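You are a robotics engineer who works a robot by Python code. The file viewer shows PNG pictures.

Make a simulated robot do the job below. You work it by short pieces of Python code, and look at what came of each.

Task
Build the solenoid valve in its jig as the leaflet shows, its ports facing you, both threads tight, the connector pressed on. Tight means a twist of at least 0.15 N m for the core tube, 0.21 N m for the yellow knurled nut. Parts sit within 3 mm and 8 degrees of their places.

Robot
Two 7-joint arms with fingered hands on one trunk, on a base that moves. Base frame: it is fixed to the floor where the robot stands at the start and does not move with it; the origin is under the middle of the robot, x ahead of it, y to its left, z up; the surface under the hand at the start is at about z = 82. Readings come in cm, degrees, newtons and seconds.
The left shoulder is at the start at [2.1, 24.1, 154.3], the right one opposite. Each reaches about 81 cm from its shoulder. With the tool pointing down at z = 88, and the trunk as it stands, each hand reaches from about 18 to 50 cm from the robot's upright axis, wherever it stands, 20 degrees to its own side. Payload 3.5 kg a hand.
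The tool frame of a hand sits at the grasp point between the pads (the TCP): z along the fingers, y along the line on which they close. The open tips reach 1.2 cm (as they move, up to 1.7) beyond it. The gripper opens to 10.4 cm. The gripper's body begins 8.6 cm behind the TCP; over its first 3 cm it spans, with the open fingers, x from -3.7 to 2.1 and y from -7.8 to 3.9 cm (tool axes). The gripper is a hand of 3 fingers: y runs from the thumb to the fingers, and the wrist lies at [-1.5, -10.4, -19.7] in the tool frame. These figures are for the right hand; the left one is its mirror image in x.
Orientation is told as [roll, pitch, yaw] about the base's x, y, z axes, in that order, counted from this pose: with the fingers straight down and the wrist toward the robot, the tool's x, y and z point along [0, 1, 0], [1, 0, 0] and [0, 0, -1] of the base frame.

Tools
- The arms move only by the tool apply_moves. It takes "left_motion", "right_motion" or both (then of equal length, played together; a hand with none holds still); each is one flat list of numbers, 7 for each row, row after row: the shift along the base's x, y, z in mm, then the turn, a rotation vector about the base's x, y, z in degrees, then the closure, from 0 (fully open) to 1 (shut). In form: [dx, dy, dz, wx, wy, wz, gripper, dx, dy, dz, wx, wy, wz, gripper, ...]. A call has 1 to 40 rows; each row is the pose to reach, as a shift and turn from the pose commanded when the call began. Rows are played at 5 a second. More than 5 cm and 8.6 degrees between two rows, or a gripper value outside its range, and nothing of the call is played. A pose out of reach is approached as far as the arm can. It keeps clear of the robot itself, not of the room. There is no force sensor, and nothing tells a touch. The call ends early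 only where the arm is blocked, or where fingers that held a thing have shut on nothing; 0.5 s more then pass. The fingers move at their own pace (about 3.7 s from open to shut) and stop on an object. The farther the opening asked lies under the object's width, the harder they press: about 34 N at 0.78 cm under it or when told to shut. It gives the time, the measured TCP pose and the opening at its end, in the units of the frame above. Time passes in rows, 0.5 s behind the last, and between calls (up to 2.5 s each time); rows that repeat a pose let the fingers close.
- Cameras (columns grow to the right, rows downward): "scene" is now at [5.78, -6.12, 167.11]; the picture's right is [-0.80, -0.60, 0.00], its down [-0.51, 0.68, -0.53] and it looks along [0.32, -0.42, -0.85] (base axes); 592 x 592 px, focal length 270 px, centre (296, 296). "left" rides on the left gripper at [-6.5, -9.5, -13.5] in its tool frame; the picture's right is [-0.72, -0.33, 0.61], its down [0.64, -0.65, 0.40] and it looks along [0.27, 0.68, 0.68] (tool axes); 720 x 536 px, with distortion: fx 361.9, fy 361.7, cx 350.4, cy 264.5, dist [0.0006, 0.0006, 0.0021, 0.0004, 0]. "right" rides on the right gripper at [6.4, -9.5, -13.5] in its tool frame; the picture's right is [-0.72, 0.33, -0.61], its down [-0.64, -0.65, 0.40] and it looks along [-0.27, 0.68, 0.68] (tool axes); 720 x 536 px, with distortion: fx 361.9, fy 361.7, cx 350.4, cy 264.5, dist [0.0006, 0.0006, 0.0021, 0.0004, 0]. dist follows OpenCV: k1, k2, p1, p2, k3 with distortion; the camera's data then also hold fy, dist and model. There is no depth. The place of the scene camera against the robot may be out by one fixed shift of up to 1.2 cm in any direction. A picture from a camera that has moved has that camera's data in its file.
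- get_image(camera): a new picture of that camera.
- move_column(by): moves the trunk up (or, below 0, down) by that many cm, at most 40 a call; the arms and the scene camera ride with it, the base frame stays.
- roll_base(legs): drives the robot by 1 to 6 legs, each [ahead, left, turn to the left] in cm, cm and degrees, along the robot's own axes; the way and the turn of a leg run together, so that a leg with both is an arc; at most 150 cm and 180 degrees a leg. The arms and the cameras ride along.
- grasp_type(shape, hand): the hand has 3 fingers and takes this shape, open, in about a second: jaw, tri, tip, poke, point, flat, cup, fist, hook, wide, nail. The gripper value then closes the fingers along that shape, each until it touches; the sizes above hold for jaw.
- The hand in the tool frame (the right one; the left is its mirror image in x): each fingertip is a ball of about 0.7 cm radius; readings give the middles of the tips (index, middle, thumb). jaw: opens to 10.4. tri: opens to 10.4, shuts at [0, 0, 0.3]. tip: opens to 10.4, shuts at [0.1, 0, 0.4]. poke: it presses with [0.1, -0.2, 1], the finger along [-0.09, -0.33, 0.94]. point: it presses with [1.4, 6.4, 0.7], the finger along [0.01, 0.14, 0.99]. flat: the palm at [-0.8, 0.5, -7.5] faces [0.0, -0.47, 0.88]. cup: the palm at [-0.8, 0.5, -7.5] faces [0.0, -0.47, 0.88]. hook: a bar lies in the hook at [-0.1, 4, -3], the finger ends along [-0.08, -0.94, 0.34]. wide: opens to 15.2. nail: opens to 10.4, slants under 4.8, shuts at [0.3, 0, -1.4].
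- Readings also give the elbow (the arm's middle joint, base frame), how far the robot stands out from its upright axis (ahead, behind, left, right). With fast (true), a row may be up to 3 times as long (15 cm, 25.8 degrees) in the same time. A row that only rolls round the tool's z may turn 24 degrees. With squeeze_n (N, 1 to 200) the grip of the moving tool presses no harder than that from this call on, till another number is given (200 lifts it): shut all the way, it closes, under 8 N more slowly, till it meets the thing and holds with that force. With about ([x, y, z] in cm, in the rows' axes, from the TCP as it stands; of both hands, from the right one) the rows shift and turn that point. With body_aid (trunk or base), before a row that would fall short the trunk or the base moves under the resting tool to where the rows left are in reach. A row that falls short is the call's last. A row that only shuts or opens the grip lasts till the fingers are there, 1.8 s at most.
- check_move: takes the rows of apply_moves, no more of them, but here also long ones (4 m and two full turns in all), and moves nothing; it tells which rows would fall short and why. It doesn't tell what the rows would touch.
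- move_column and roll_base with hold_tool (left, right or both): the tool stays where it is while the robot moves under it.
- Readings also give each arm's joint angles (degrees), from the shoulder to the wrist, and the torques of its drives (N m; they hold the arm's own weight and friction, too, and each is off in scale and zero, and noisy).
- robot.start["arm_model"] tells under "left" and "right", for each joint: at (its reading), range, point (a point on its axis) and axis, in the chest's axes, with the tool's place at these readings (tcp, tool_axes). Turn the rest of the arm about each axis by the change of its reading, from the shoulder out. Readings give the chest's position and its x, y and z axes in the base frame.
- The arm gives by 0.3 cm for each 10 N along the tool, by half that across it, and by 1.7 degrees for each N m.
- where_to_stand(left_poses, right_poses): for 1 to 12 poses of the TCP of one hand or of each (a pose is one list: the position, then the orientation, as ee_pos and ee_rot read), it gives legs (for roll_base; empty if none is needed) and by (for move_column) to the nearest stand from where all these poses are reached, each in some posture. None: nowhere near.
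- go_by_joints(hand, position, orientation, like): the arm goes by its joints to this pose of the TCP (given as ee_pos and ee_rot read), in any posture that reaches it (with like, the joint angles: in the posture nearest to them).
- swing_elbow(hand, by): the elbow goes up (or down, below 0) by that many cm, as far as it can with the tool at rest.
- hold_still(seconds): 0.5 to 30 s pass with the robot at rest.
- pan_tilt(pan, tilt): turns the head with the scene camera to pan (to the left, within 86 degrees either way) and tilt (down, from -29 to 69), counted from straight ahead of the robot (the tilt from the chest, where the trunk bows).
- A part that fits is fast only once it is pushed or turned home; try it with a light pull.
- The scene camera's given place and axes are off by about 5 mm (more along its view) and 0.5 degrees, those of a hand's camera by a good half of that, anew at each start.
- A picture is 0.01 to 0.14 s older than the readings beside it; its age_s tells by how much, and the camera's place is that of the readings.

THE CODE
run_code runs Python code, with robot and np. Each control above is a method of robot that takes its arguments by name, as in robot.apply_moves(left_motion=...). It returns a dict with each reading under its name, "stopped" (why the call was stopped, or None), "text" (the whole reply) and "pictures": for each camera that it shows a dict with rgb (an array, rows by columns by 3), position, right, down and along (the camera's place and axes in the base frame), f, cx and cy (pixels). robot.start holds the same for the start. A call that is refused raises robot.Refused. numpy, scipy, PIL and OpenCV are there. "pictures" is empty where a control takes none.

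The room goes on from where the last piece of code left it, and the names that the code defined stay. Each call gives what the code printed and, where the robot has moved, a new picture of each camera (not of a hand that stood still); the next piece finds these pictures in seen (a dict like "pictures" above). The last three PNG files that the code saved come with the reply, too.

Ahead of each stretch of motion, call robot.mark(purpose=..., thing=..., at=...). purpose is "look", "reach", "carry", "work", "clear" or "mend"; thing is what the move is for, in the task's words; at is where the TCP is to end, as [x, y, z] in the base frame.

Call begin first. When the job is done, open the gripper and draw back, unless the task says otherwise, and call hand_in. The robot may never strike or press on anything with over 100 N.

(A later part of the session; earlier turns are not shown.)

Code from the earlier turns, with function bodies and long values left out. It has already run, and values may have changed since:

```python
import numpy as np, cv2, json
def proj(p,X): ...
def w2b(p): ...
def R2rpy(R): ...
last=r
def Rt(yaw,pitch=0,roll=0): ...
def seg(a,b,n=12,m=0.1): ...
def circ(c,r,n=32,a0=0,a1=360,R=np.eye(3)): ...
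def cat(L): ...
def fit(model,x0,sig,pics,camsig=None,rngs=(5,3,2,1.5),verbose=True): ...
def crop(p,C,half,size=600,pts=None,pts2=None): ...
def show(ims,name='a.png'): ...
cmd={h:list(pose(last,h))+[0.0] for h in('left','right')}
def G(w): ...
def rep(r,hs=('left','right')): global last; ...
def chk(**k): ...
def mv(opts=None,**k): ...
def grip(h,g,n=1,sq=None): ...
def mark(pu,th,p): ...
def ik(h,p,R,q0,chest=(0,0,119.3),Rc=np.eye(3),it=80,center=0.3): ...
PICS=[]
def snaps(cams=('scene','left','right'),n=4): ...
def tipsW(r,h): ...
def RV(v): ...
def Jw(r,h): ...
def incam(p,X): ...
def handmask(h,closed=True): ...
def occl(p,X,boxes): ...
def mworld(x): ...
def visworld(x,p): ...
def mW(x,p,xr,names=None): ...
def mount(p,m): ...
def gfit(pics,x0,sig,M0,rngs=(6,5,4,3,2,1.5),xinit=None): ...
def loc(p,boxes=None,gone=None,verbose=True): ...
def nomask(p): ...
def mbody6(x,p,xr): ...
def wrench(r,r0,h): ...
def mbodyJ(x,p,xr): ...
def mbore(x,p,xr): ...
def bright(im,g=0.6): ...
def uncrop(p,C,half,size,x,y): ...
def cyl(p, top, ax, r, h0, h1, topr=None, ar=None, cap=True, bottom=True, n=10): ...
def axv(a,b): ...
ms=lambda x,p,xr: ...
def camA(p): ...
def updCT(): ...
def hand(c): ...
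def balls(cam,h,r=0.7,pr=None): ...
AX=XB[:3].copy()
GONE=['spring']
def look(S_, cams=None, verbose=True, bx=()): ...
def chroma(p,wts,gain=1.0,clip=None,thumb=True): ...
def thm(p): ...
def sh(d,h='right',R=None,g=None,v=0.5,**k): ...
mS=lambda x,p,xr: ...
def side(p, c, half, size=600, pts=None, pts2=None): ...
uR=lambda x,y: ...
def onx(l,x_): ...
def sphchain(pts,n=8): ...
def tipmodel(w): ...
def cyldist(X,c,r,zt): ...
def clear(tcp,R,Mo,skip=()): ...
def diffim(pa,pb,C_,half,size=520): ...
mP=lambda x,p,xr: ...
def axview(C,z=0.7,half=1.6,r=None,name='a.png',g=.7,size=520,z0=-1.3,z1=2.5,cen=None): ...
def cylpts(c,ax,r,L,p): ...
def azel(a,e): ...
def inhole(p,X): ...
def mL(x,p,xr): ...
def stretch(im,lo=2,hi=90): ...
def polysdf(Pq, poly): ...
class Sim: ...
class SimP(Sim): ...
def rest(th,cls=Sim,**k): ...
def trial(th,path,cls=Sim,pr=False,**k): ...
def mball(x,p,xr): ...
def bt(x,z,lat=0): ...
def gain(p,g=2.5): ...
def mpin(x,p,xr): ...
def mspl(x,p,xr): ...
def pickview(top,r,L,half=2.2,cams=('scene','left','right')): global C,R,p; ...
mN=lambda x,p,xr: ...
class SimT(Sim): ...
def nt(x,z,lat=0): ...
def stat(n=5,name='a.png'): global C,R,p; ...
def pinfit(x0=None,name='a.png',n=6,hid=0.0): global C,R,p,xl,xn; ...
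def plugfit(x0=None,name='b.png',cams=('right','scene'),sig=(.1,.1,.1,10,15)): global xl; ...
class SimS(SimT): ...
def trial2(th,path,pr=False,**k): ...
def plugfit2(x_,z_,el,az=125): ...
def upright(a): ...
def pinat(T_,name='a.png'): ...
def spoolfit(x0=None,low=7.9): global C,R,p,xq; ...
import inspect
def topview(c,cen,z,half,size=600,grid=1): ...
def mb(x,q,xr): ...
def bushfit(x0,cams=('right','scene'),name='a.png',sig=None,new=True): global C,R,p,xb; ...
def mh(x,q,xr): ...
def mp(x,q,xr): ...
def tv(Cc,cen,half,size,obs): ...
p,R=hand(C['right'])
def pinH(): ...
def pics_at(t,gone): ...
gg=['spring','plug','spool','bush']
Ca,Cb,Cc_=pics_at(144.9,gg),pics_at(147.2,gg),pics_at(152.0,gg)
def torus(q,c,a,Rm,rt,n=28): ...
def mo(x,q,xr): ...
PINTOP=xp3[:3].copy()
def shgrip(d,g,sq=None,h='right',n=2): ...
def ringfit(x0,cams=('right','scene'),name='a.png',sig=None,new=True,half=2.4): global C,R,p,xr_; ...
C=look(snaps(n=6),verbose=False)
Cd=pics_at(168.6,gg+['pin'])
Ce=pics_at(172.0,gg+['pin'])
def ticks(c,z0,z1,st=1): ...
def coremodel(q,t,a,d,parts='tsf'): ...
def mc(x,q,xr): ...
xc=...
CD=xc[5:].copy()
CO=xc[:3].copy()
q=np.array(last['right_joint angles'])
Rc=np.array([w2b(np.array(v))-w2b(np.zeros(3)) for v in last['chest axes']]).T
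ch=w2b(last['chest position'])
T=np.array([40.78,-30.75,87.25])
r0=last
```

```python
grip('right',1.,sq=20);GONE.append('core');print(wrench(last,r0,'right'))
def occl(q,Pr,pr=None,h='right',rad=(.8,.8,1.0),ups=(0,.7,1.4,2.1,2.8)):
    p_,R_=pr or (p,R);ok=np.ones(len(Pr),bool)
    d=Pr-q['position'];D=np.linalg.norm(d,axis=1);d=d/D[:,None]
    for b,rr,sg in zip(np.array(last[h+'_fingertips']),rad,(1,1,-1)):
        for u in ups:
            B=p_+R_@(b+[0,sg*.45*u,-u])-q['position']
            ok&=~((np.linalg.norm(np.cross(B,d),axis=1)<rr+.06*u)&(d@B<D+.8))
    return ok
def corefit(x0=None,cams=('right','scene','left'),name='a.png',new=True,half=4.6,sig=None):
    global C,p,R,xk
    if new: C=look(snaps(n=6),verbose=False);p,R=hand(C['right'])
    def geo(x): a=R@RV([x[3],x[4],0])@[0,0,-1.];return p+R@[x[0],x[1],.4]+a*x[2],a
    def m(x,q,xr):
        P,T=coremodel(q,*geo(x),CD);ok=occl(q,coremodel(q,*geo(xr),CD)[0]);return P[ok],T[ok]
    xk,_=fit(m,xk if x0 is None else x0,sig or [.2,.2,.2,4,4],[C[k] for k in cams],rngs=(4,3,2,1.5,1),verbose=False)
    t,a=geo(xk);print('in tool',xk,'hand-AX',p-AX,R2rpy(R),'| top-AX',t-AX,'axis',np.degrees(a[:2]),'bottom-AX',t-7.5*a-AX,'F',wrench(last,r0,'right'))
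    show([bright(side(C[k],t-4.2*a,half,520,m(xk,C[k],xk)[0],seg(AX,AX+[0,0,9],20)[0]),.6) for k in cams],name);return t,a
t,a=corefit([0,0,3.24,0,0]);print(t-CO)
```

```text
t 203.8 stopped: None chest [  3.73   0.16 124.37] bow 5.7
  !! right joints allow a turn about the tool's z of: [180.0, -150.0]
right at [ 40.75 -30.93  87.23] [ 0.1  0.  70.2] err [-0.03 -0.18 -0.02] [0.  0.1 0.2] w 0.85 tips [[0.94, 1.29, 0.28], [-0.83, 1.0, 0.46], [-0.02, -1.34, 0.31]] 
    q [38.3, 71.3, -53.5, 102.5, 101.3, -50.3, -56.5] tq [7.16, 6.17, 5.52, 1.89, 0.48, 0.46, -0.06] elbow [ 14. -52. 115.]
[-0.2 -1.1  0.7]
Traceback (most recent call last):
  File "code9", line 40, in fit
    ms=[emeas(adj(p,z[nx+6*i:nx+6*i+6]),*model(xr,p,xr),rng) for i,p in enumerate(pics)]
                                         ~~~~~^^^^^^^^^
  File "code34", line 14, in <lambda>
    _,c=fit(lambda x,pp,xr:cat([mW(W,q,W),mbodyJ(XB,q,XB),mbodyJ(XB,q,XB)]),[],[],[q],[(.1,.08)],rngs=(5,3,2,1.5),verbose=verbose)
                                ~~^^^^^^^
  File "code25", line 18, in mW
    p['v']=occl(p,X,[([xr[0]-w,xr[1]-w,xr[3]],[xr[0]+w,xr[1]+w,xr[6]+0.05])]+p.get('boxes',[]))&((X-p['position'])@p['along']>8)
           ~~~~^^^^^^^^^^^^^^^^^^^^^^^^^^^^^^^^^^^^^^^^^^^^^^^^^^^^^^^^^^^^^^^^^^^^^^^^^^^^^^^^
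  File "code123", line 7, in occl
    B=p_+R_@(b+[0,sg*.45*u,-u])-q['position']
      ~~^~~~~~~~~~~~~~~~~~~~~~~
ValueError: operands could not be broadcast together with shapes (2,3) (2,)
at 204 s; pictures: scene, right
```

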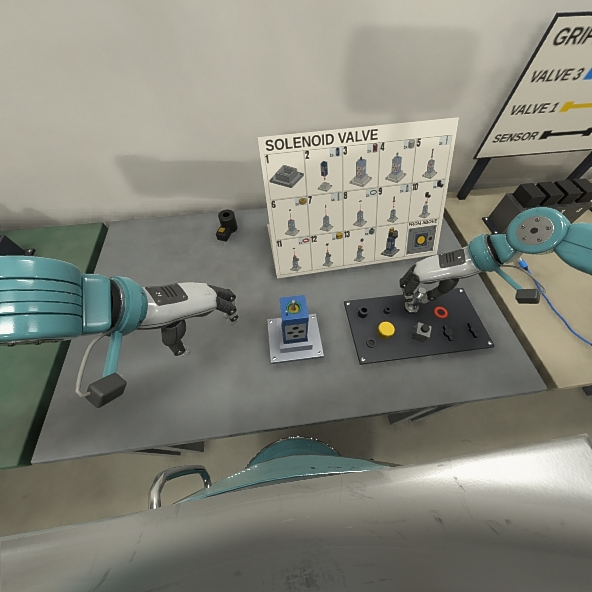

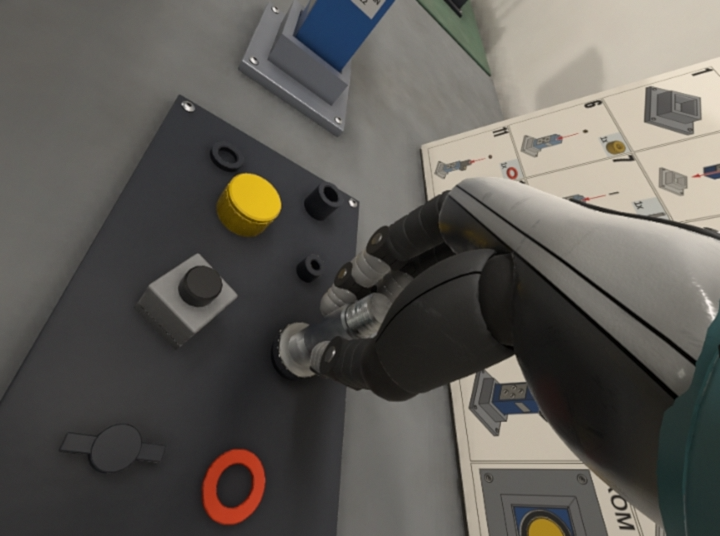

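```python
import linecache,ast
fingocc=occl
def olddef(name,skip=()):
    out=[]
    for k in list(linecache.cache):
        if k.startswith('code') and k not in skip:
            src=''.join(linecache.getlines(k))
            try: tr=ast.parse(src)
            except: continue
            for n in tr.body:
                if isinstance(n,ast.FunctionDef) and n.name==name: out.append((k,ast.get_source_segment(src,n)))
    return out
for nm in ('occl','mb','mh','mp','mo','mc','tv','ticks','torus','topview'):
    print(nm,[k for k,_ in olddef(nm)])
src=olddef('occl',('code123',))[-1][1];print(src);exec(src)
exec(inspect.getsource(corefit).replace('ok=occl(','ok=fingocc('))
t,a=corefit([0,0,3.24,0,0]);print(t-CO)
```

```text
occl ['code24', 'code123']
mb ['code93']
mh ['code104']
mp ['code104']
mo ['code114']
mc ['code121']
tv ['code108']
ticks ['code120']
torus ['code114']
topview ['code2', 'code92']
in tool [0.05 0.18 3.25 0.48 0.57] hand-AX [  3.4  -27.15  -8.15] [ 0.13 -0.02 70.05] | top-AX [  3.47 -26.96  -5.29] axis [0.81 0.19] bottom-AX [  3.36 -26.98 -12.79] F [-0.2 -1.1  0.7]
[ 0.09  0.14 -0.01]
at 204 s; pictures: a.png
```

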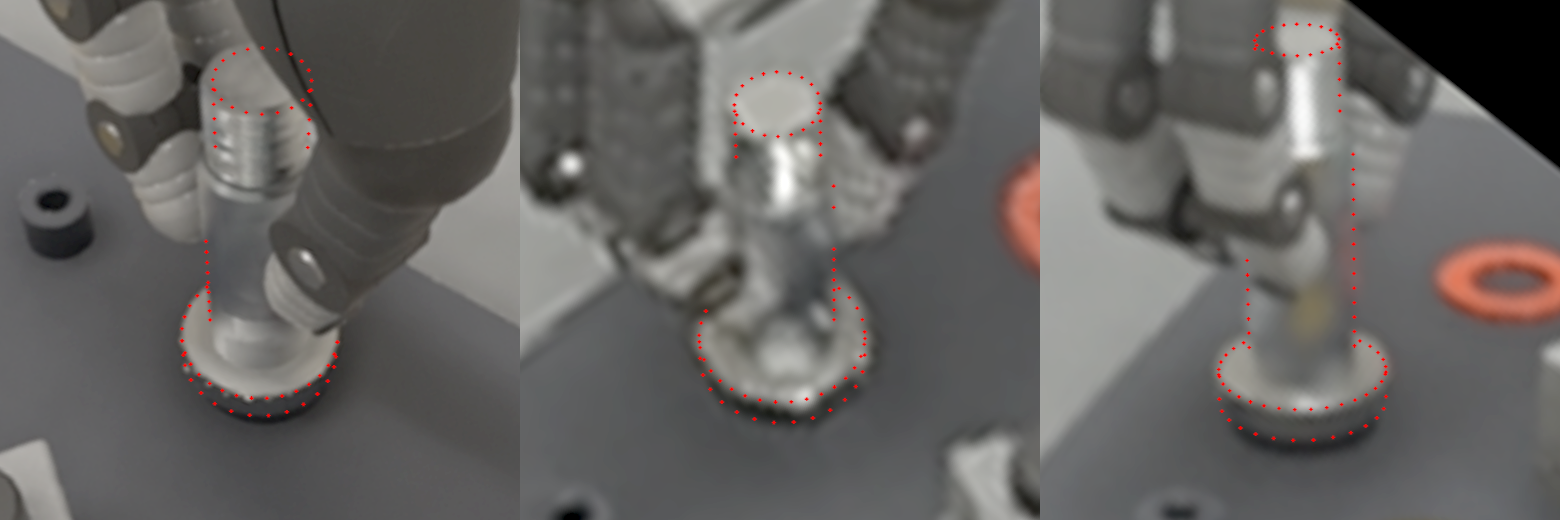

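```python
Y0=190
T=AX-Rt(Y0)@[.05,.2,4.65]+[.1,.05,0]
mark('carry','core tube',T)
P=cmd['right'][0]
K=dict(right=[(P+[0,0,1.5],None,None,.8),(P+[0,1,8],Rt(85),None),((38.5,-15,103),Rt(150),None),(T+[0,0,4.0],Rt(Y0),None),(T+[0,0,2.45],None,None,0.8)],v=3.2)
chk(**K)
```

```text
22 rows: every row is in reach
right fingertips at the last pose, as now bent (base frame): [[22.7, -39.2, 102.1], [23.4, -37.5, 102.1], [25.4, -38.9, 102.2]]
at 204 s; pictures: scene
```

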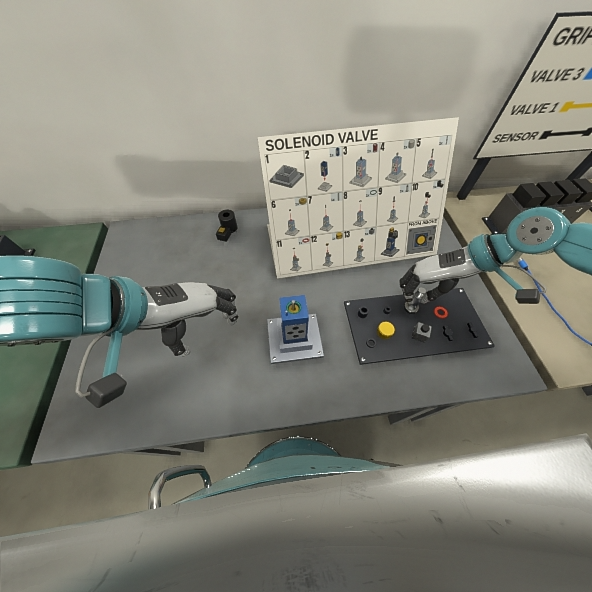

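```python
mv(**K);r0=last
t,a=corefit()
_=look(PICS[-1],cams=['right'])
```

```text
t 208.7 stopped: None chest [  3.73   0.17 124.36] bow 5.7
  !! right joints allow a turn about the tool's z of: [260.0, -70.0]
right at [ 37.56  -3.72 102.57] [   0.2    0.1 -170.1] err [-0.05 -0.09  0.1 ] [-0.2 -0.1 -0.1] w 0.77 tips [[0.9, 1.36, 0.42], [-0.83, 1.0, 0.46], [-0.04, -1.14, 0.33]] 
    q [93.9, 9.7, -90.9, 81.1, 121.6, -105.2, -113.7] tq [12.96, -0.56, 5.99, 0.29, 0.55, -0.31, -0.04] elbow [ 36. -26. 123.]
in tool [0.13 0.24 3.27 1.4  1.19] hand-AX [0.32 0.05 7.14] [   0.29    0.19 -170.21] | top-AX [-0.   -0.05 10.  ] axis [-1.82  1.2 ] bottom-AX [ 0.23 -0.21  2.51] F [0. 0. 0.]
  cam 0 [-0.02 -0.02  0.01 -0.13 -0.06  0.  ] inl 311/372 rms 0.26
at 209 s; pictures: scene, right, a.png
```

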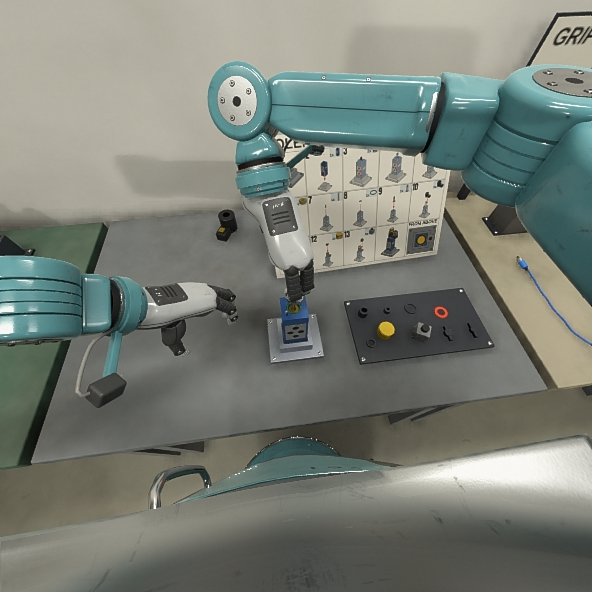

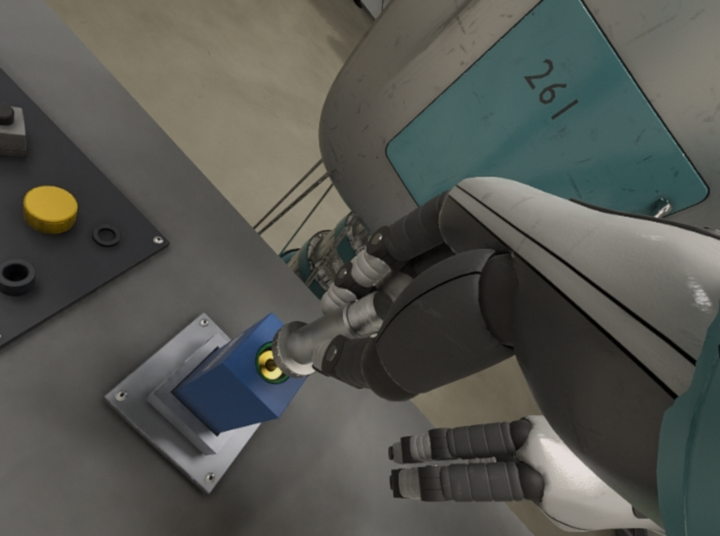

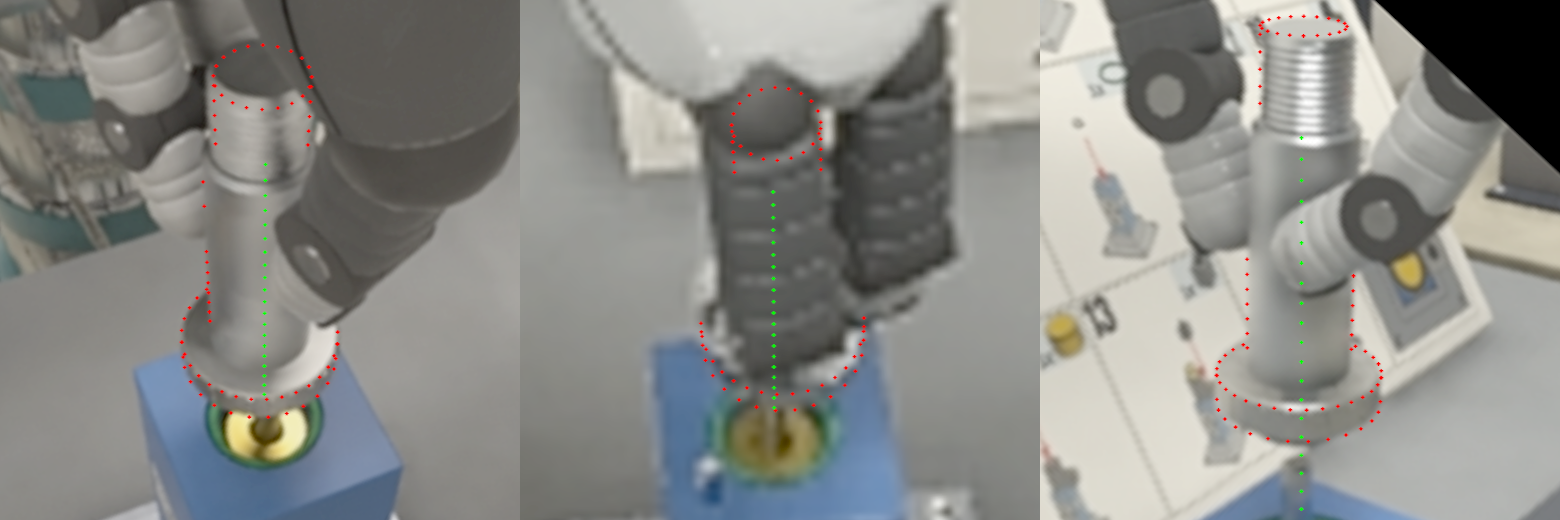

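```python
Cg=pics_at(203.8,GONE[:])
show([bright(crop(Cg['right'],(335,335),75,700),.7),bright(crop(C['right'],(335,335),75,700),.7)],'a.png')
P_,T_=coremodel(C['left'],t,a,CD)
show([bright(side(C['left'],t-1.2*a,2,520,P_),.8),bright(side(C['left'],t-7*a,2.2,520,P_,ticks(PINTOP,96,97.3,.25)),.8),bright(side(C['scene'],t-7*a,2.5,520,coremodel(C['scene'],t,a,CD,'f')[0]),.8)],'b.png')
```

```text
at 209 s; pictures: a.png, b.png
```

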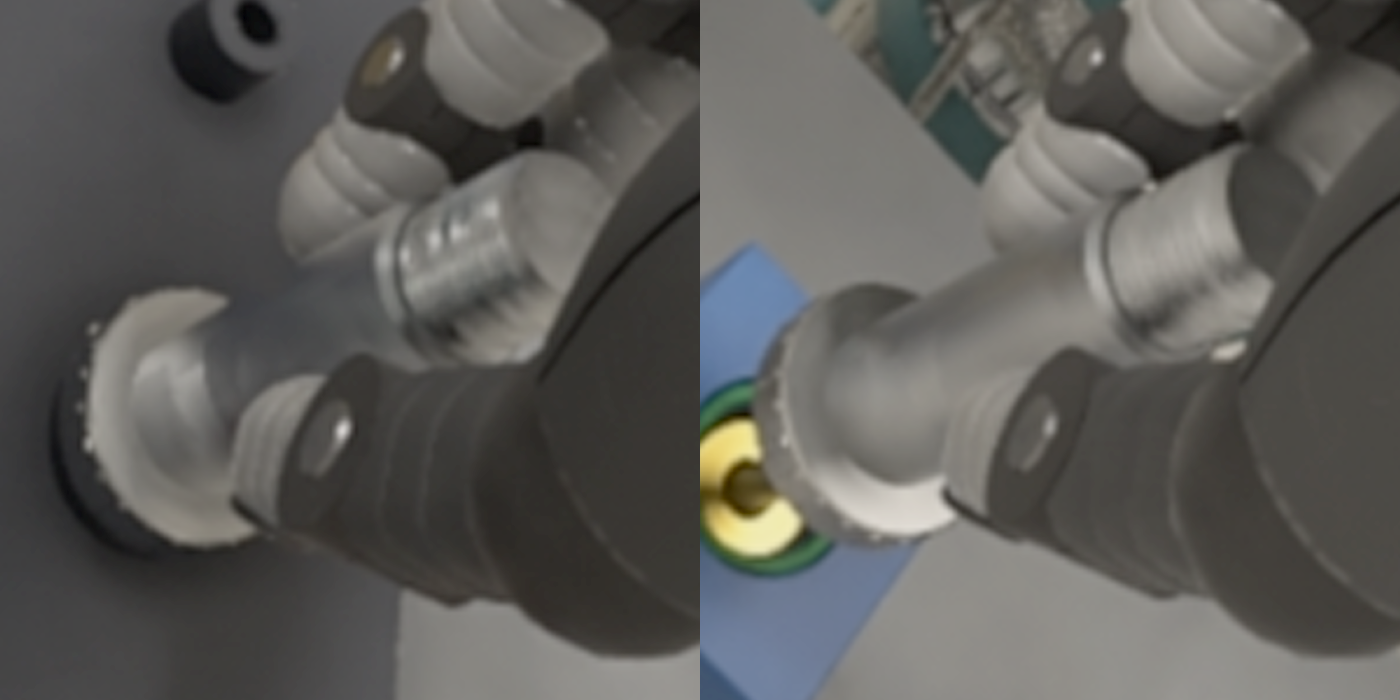

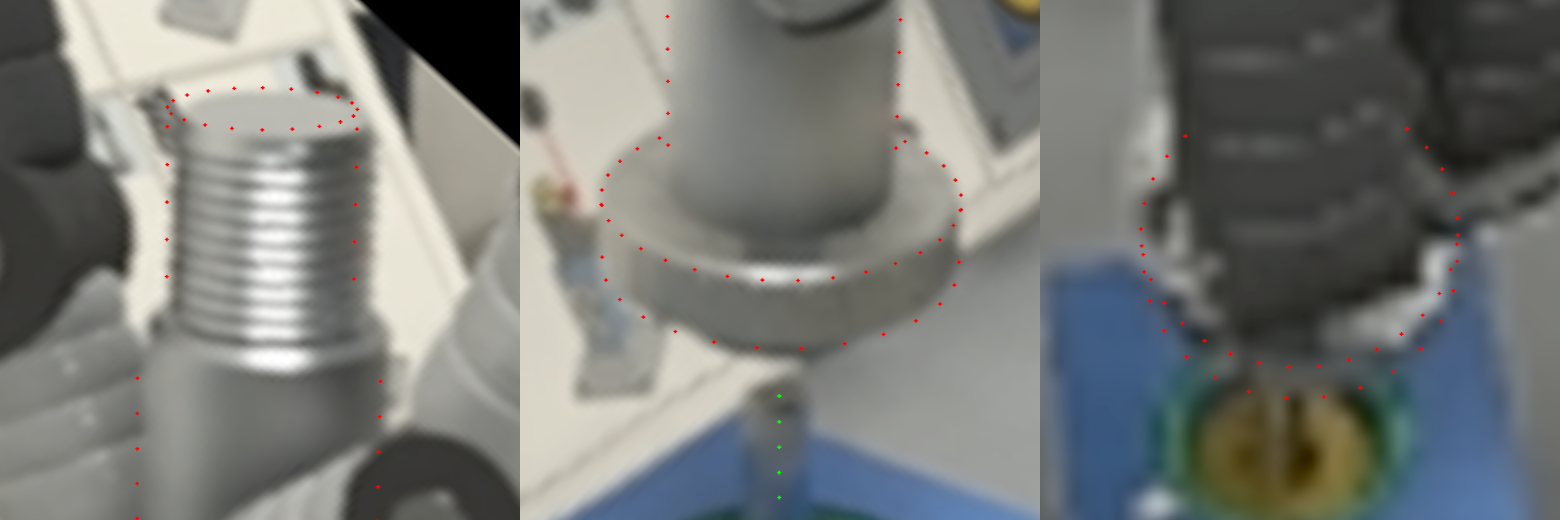

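```python
def coremodel(q,t,a,d,parts='tsf'):
    rt,rs,hs,hf,rf,tf=d;L=[]
    e=q['position']-t;e-=a*(e@a);e/=np.linalg.norm(e);Rr=np.stack([e,np.cross(a,e),a],1)
    if 't' in parts:L+=[cyl(q,t,a,.76,0.1,hs-.2,cap=False,bottom=False,n=8),circ(t,.735,20,R=Rr)]
    if 's' in parts:L.append(cyl(q,t,a,rs,hs+.1,hf,cap=False,bottom=False,n=18))
    if 'f' in parts:
        L.append(cyl(q,t,a,rf,hf,hf+tf,cap=False,n=4))
        L.append(circ(t-hf*a,rf,26,-130,130,R=Rr))
    return cat(L)
def corefit(x0=None,cams=('right','scene','left'),name='a.png',new=True,half=4.6,sig=None,sc='f'):
    global C,p,R,xk
    if new: C=look(snaps(n=6),verbose=False);p,R=hand(C['right'])
    def geo(x): a=R@RV([x[3],x[4],0])@[0,0,-1.];return p+R@[x[0],x[1],.4]+a*x[2],a
    def m(x,q,xr):
        pa=sc if q['cam']=='scene' else 'tsf'
        P,T=coremodel(q,*geo(x),CD,pa);Pr=coremodel(q,*geo(xr),CD,pa)[0];ok=fingocc(q,Pr,rad=(.68,.68,.85))
        if q['cam']=='right':
            uv=proj(q,Pr);ok&=(uv[:,0]<373+.55*(338-uv[:,1]))
        return P[ok],T[ok]
    xk,_=fit(m,xk if x0 is None else x0,sig or [.2,.2,.2,4,4],[C[k] for k in cams],rngs=(4,3,2,1.5,1),verbose=False)
    t,a=geo(xk);print('in tool',xk,'hand-AX',p-AX,R2rpy(R),'| top-AX',t-AX,'axis',np.degrees(a[:2]),'bottom-AX',t-7.5*a-AX,'F',wrench(last,r0,'right'))
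    show([bright(side(C[k],t-4.2*a,half,520,m(xk,C[k],xk)[0],seg(AX,AX+[0,0,9],20)[0]),.7) for k in ('right','scene','left')],name);return t,a
t,a=corefit(new=False);t,a=corefit(new=False,cams=('right','left'))
P_,T_=coremodel(C['left'],t,a,CD)
show([bright(side(C['left'],t-1.2*a,2,520,P_),.8),bright(side(C['left'],t-7*a,2.2,520,P_,ticks(PINTOP,96,97.3,.25)),.8),bright(side(C['right'],t-3*a,3.5,520,coremodel(C['right'],t,a,CD)[0]),.8)],'b.png')
for k in C: print(k,C[k]['position']-AX)
```

```text
in tool [0.09 0.32 3.28 3.07 2.4 ] hand-AX [0.32 0.05 7.14] [   0.29    0.19 -170.21] | top-AX [-0.19  0.03 10.01] axis [-3.66  2.1 ] bottom-AX [ 0.29 -0.24  2.53] F [0. 0. 0.]
in tool [0.09 0.32 3.28 3.05 2.38] hand-AX [0.32 0.05 7.14] [   0.29    0.19 -170.21] | top-AX [-0.19  0.03 10.01] axis [-3.64  2.08] bottom-AX [ 0.29 -0.24  2.53] F [0. 0. 0.]
scene [-23.14   2.68  40.81]
left [-14.04  18.34  14.39]
right [10.72 -4.57 20.58]
at 209 s; pictures: a.png, b.png
```

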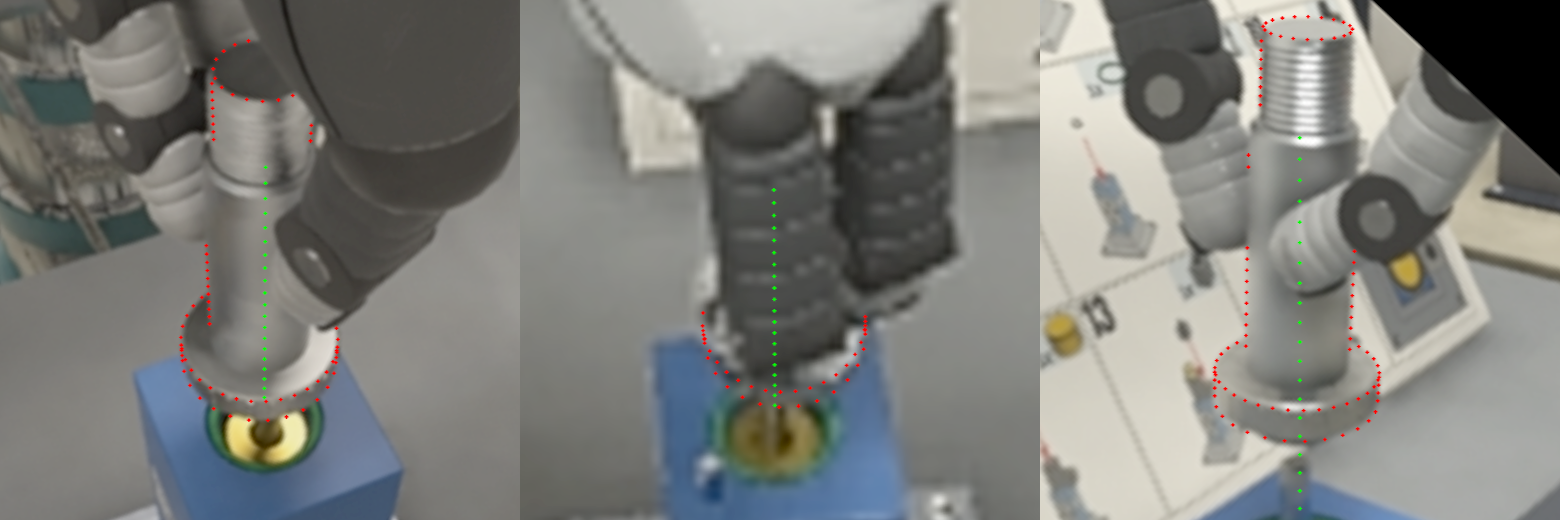

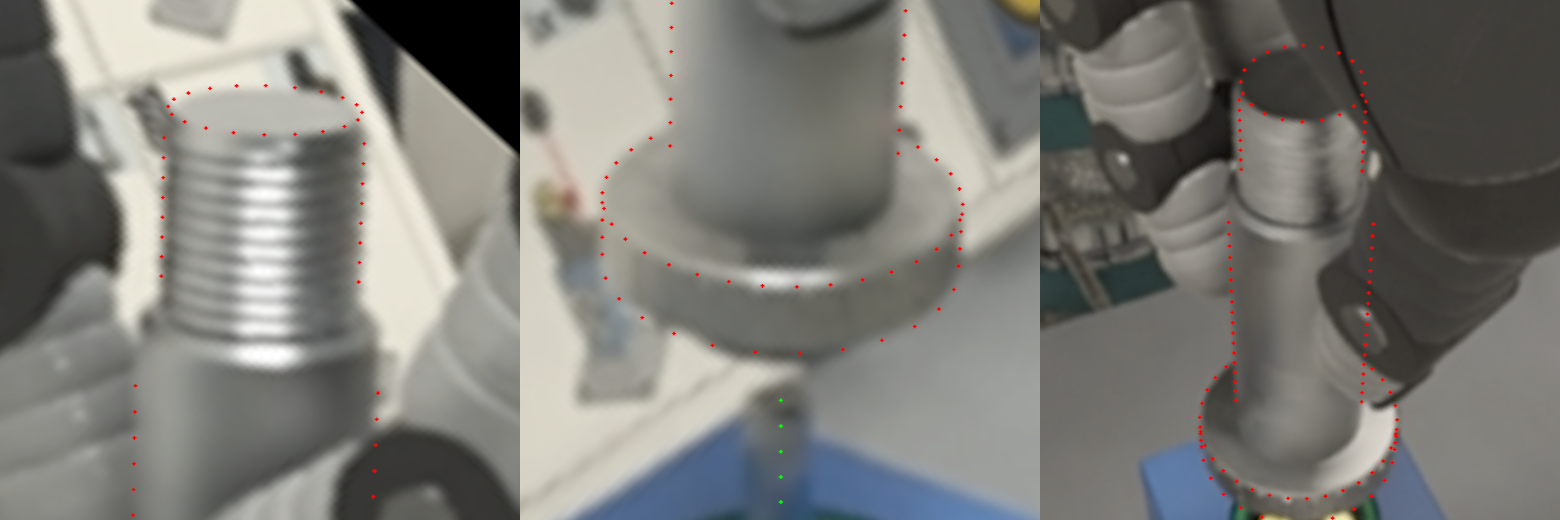

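```python
def fix(pt,target,a=None,h='right',v=.3,k=1.0):
    # move the held point pt to target, standing axis a upright
    dR=np.eye(3) if a is None else upright(a)
    ph=hand(C[h])[0];new=np.array(target)+dR@(ph-pt)
    return mv(**{h:[(cmd[h][0]+(new-ph),dR@cmd[h][1],None)]},v=v,w=2)
fix(t-7.5*a,AX+[.02,.04,2.1],a)
t,a=corefit()
def lowview(name='b.png',z=1.2):
    show([bright(side(C[k],AX+[0,0,z],2.6,520),.75) for k in ('right','scene','left')],name)
lowview()
```

```text
t 209.9 stopped: None chest [  3.73   0.17 124.42] bow 5.7
  !! right joints allow a turn about the tool's z of: [310.0, -70.0]
right at [ 37.62  -3.54 102.17] [  -2.1   -3.  -170.2] err [-0.01 -0.03  0.13] [-0.5 -0.3 -0.2] w 0.68 tips [[1.01, 1.32, 0.37], [-0.82, 1.14, 0.53], [-0.04, -1.14, 0.33]] 
    q [94.5, 9.6, -93.9, 78.1, 125.5, -104.2, -118.3] tq [13.89, -1.41, 5.69, 0.23, 0.66, -0.25, -0.13] elbow [ 36. -26. 123.]
in tool [0.12 0.24 3.3  4.14 3.39] hand-AX [0.38 0.09 6.67] [  -2.15   -2.9  -170.21] | top-AX [ 0.06 -0.    9.58] axis [-1.43  1.01] bottom-AX [ 0.25 -0.13  2.08] F [-0.1 -0.7 -0.8]
at 210 s; pictures: scene, right, a.png, b.png
```

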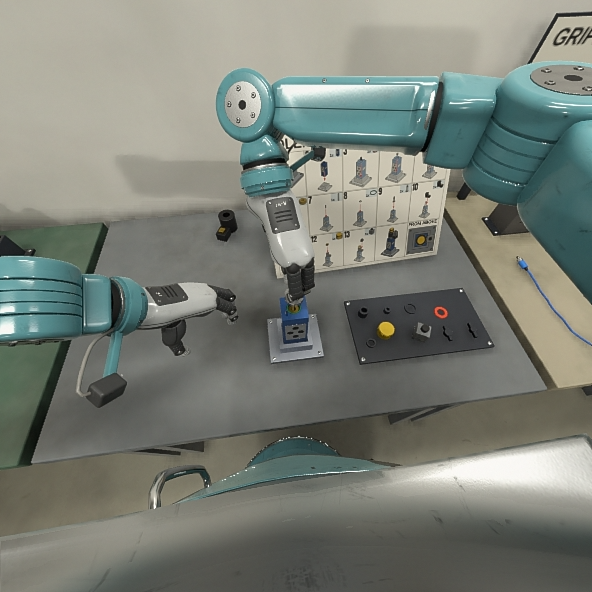

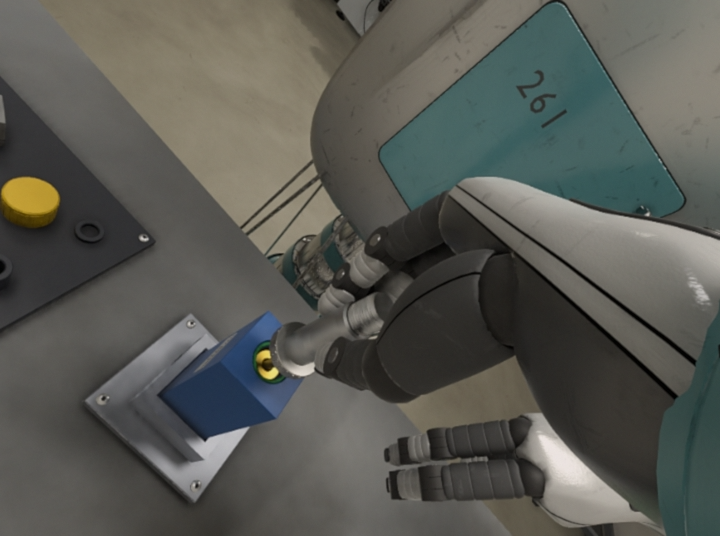

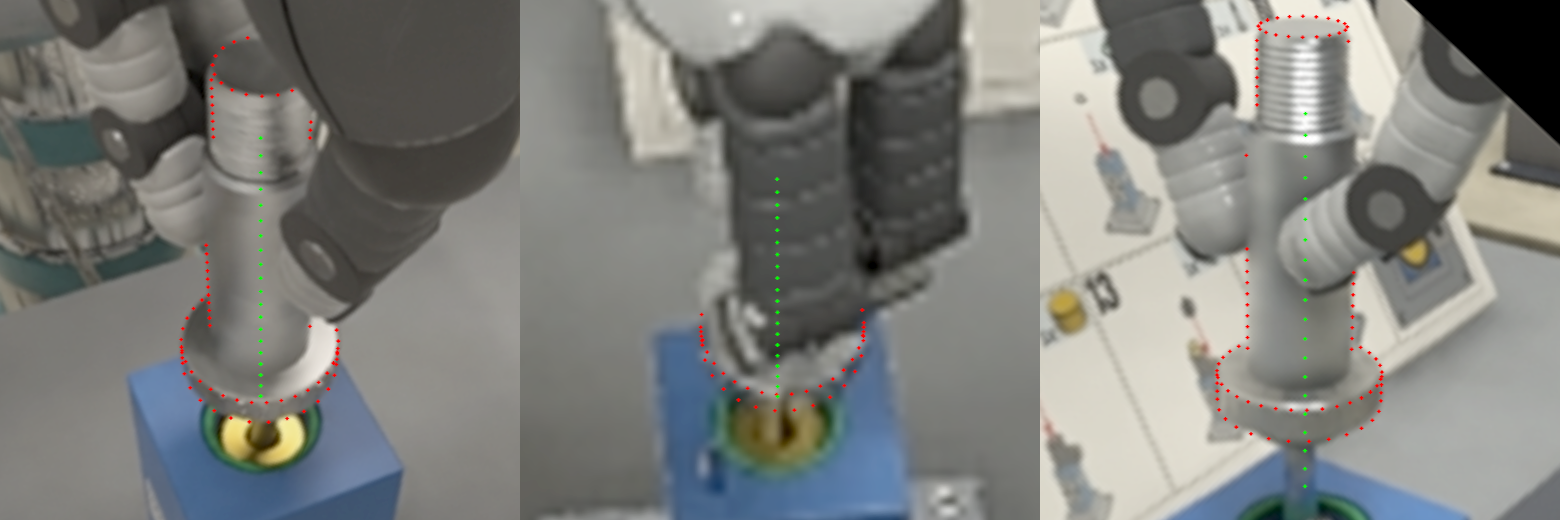

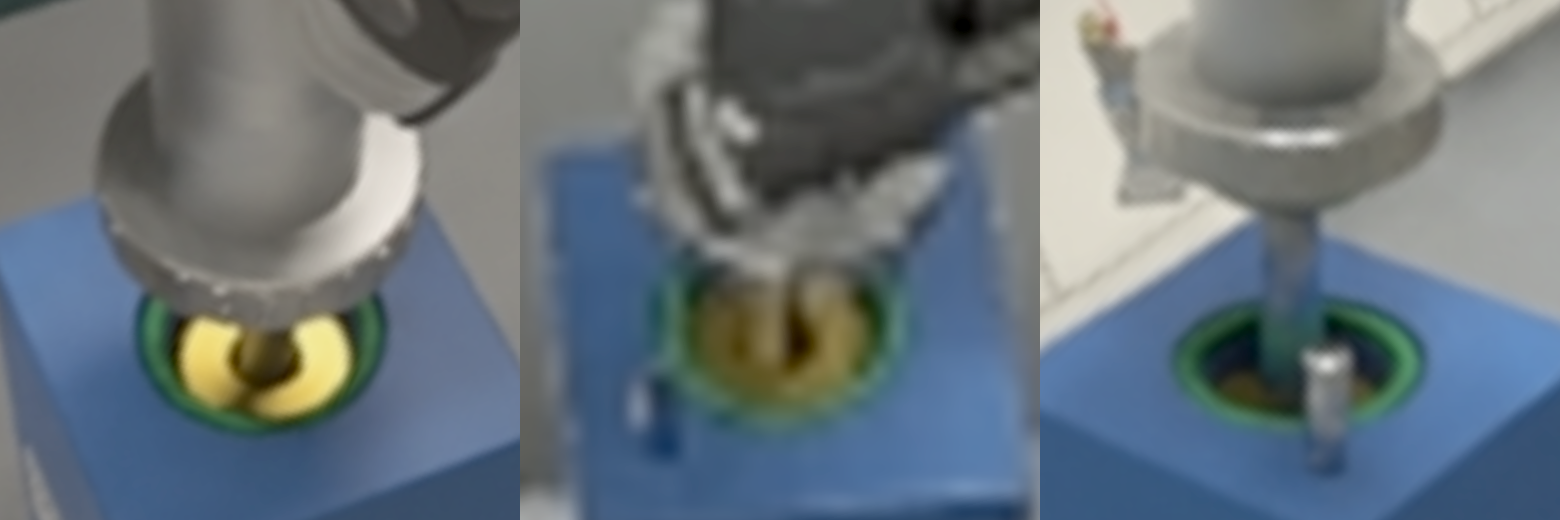

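```python
fix(t-7.5*a,AX+[.0,.05,2.0],a)
t,a=corefit();lowview()
```

```text
t 210.7 stopped: None chest [  3.71   0.17 124.42] bow 5.7
  !! right joints allow a turn about the tool's z of: [110.0, -70.0]
right at [ 37.4   -3.55 101.99] [  -3.7   -4.3 -170.1] err [-0.1  -0.14  0.03] [-0.2 -0.2 -0.2] w 0.61 tips [[0.96, 1.32, 0.3], [-0.79, 1.0, 0.42], [0.05, -1.19, 0.31]] 
    q [93.6, 9.9, -93.3, 77.4, 126.3, -104.5, -119.3] tq [12.99, -0.54, 5.75, 0.32, 0.56, -0.24, -0.05] elbow [ 36. -26. 123.]
in tool [0.17 0.23 3.29 3.34 3.3 ] hand-AX [0.18 0.21 6.55] [  -3.65   -4.27 -170.09] | top-AX [0.01 0.01 9.45] axis [ 0.98 -0.18] bottom-AX [-0.11  0.04  1.95] F [ 0.1 -0.2  0.3]
at 211 s; pictures: scene, a.png, b.png
```

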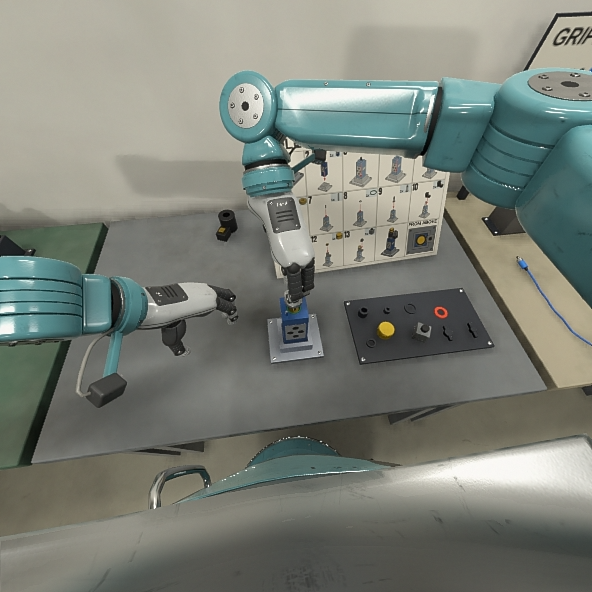

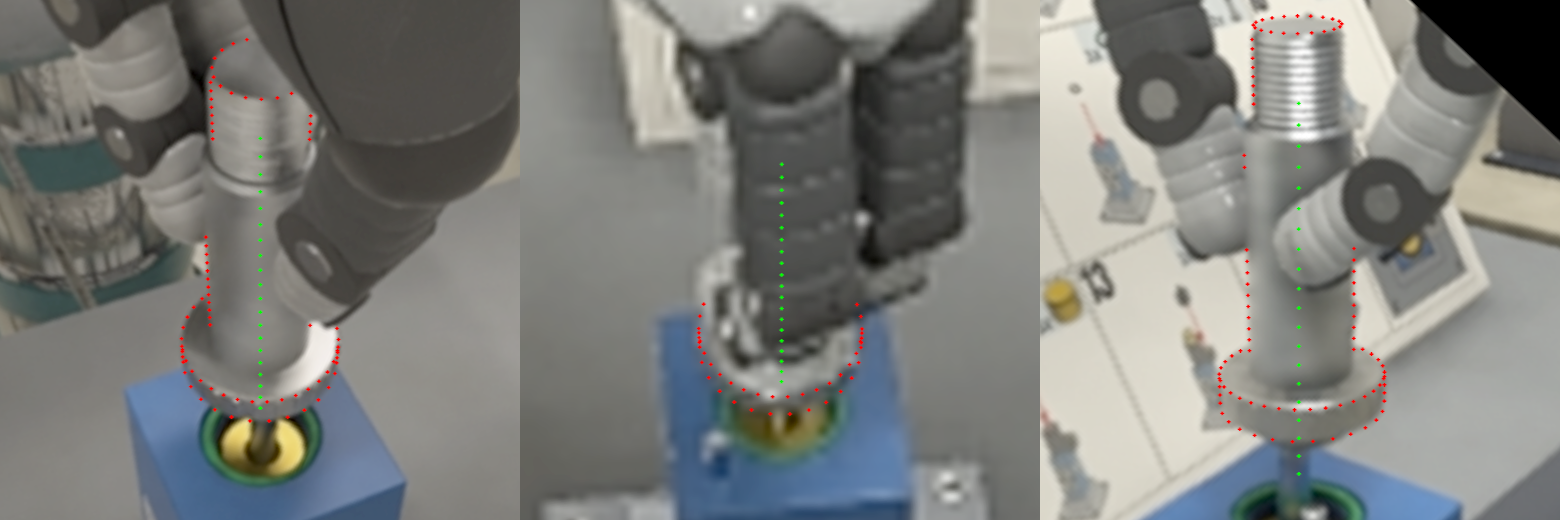

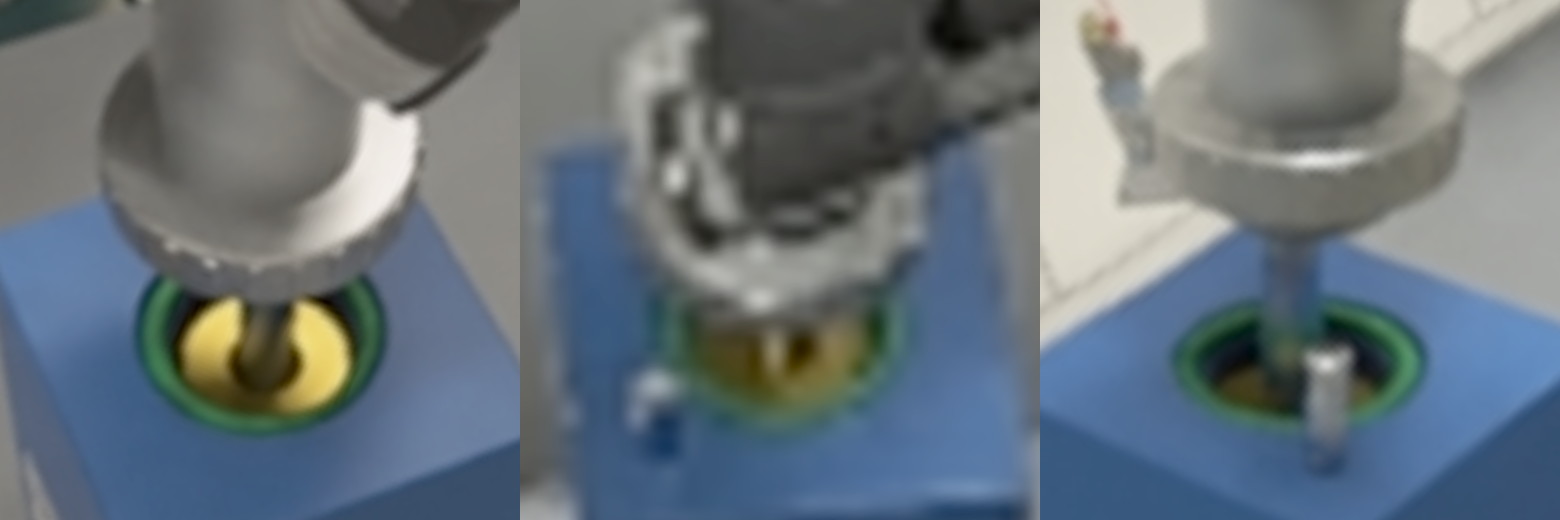

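```python
P=cmd['right'][0]
mv(right=[(P+[.09,.01,-.03],None,None,.1),(P+[.09,.0,-.5],None,None,.15),(P+[.09,-.02,-1.55],None,None,.35)],blend=.3)
t,a=corefit();lowview()
```

```text
t 213.0 stopped: None chest [  3.72   0.17 124.42] bow 5.7
  !! right joints allow a turn about the tool's z of: [110.0, -70.0]
right at [ 37.57  -3.4  100.52] [  -3.7   -4.3 -170.1] err [-0.02  0.03  0.11] [-0.2 -0.2 -0.2] w 0.59 tips [[0.96, 1.32, 0.3], [-0.79, 1.0, 0.42], [0.1, -1.31, 0.33]] 
    q [92.0, 9.5, -93.9, 76.5, 124.6, -103.8, -120.4] tq [13.04, -1.55, 5.58, 0.01, 0.49, -0.38, -0.1] elbow [ 36. -26. 122.]
in tool [0.21 0.2  3.3  2.46 3.24] hand-AX [0.31 0.24 5.01] [  -3.59   -4.21 -170.14] | top-AX [0.22 0.01 7.92] axis [ 1.79 -0.04] bottom-AX [-0.02  0.02  0.42] F [-0.1  0.1  0.3]
at 213 s; pictures: scene, right, a.png, b.png
```

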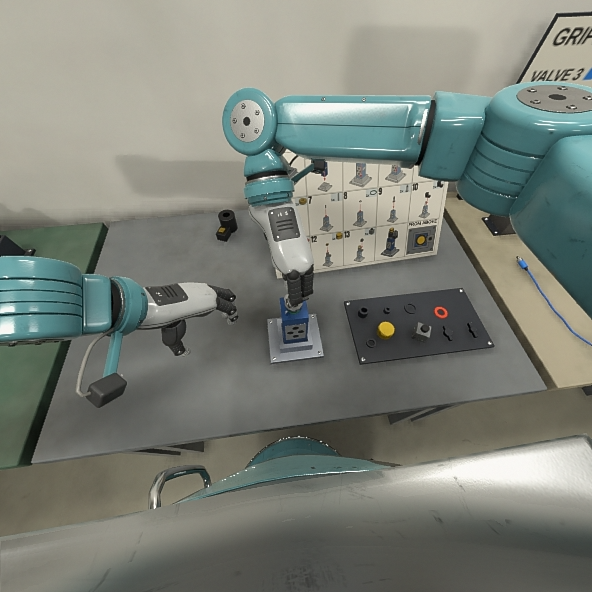

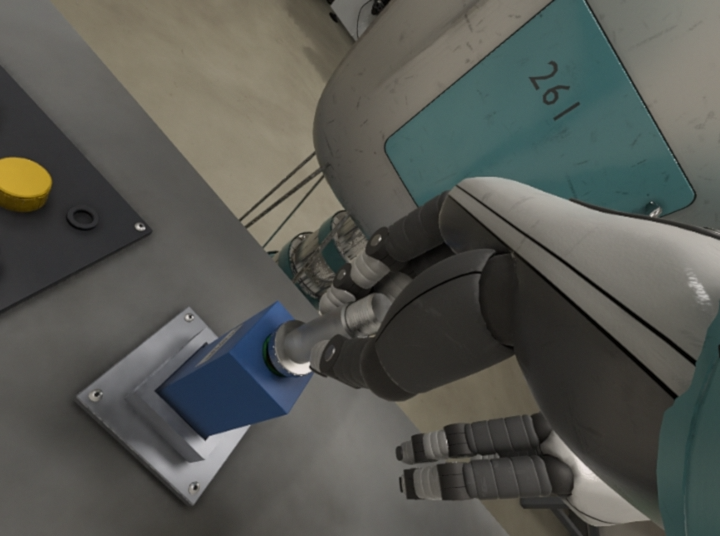

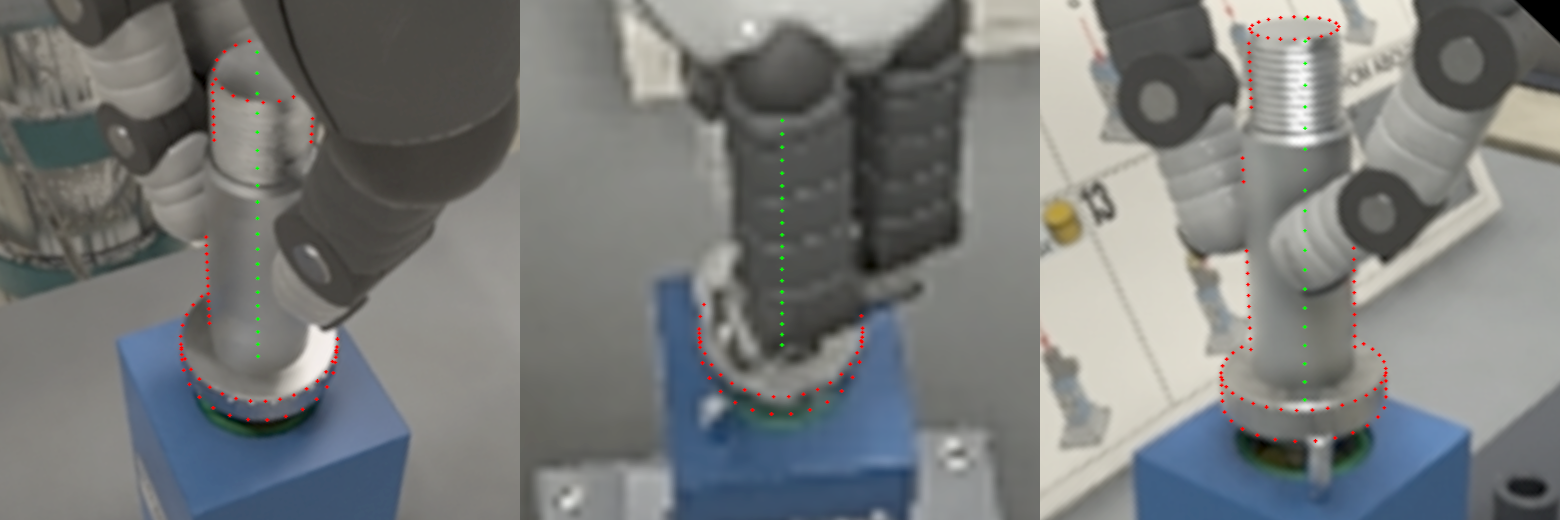

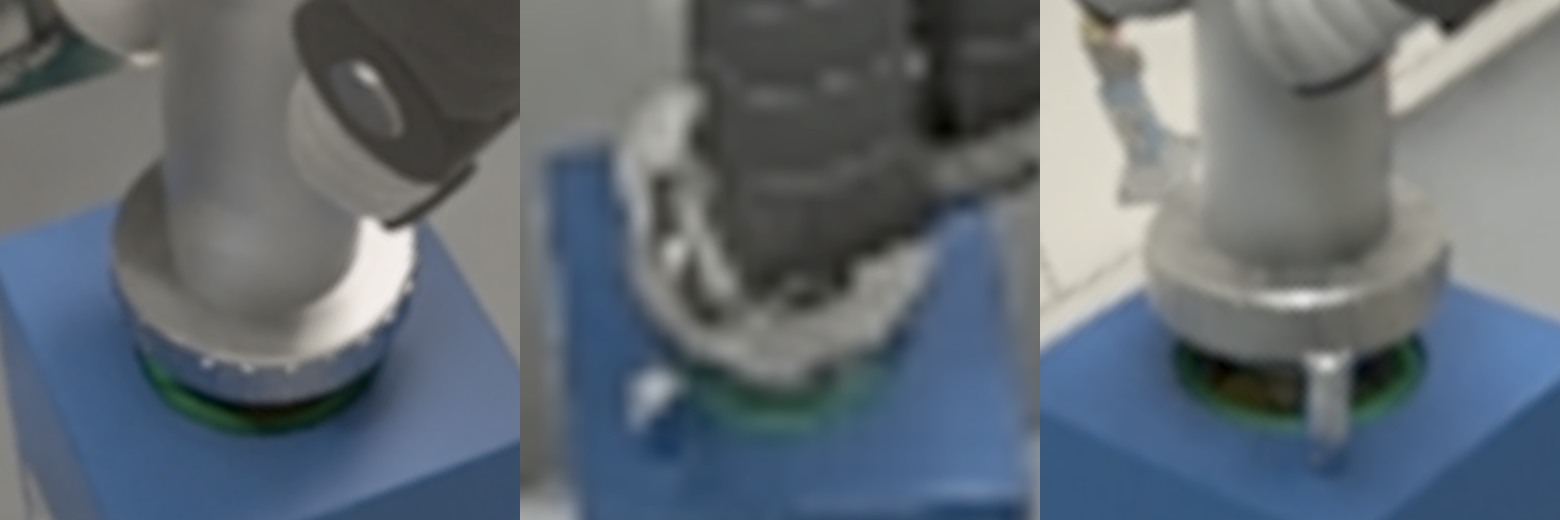

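```python
fix(t-7.5*a,AX+[.0,.02,-.2],a,v=.2)
t,a=corefit();lowview()
```

```text
t 214.5 stopped: None chest [  3.69   0.17 124.42] bow 5.7
  !! right joints allow a turn about the tool's z of: [110.0, -70.0]
right at [ 37.48  -3.47 100.04] [  -3.2   -2.6 -170. ] err [ 0.02 -0.05  0.25] [-0.4 -0.2 -0.1] w 0.59 tips [[0.96, 1.32, 0.3], [-0.79, 1.0, 0.42], [0.1, -1.31, 0.33]] 
    q [91.9, 10.0, -94.1, 78.4, 123.2, -102.5, -119.7] tq [11.97, -0.71, 4.3, 0.43, -0.01, 0.21, -0.07] elbow [ 36. -26. 122.]
in tool [0.21 0.19 3.31 2.56 3.65] hand-AX [0.18 0.23 4.58] [  -3.24   -2.66 -170.02] | top-AX [0.01 0.03 7.49] axis [0.03 0.42] bottom-AX [ 0.01 -0.02 -0.01] F [-0.3 -0.7  5.8]
at 214 s; pictures: scene, right, a.png, b.png
```

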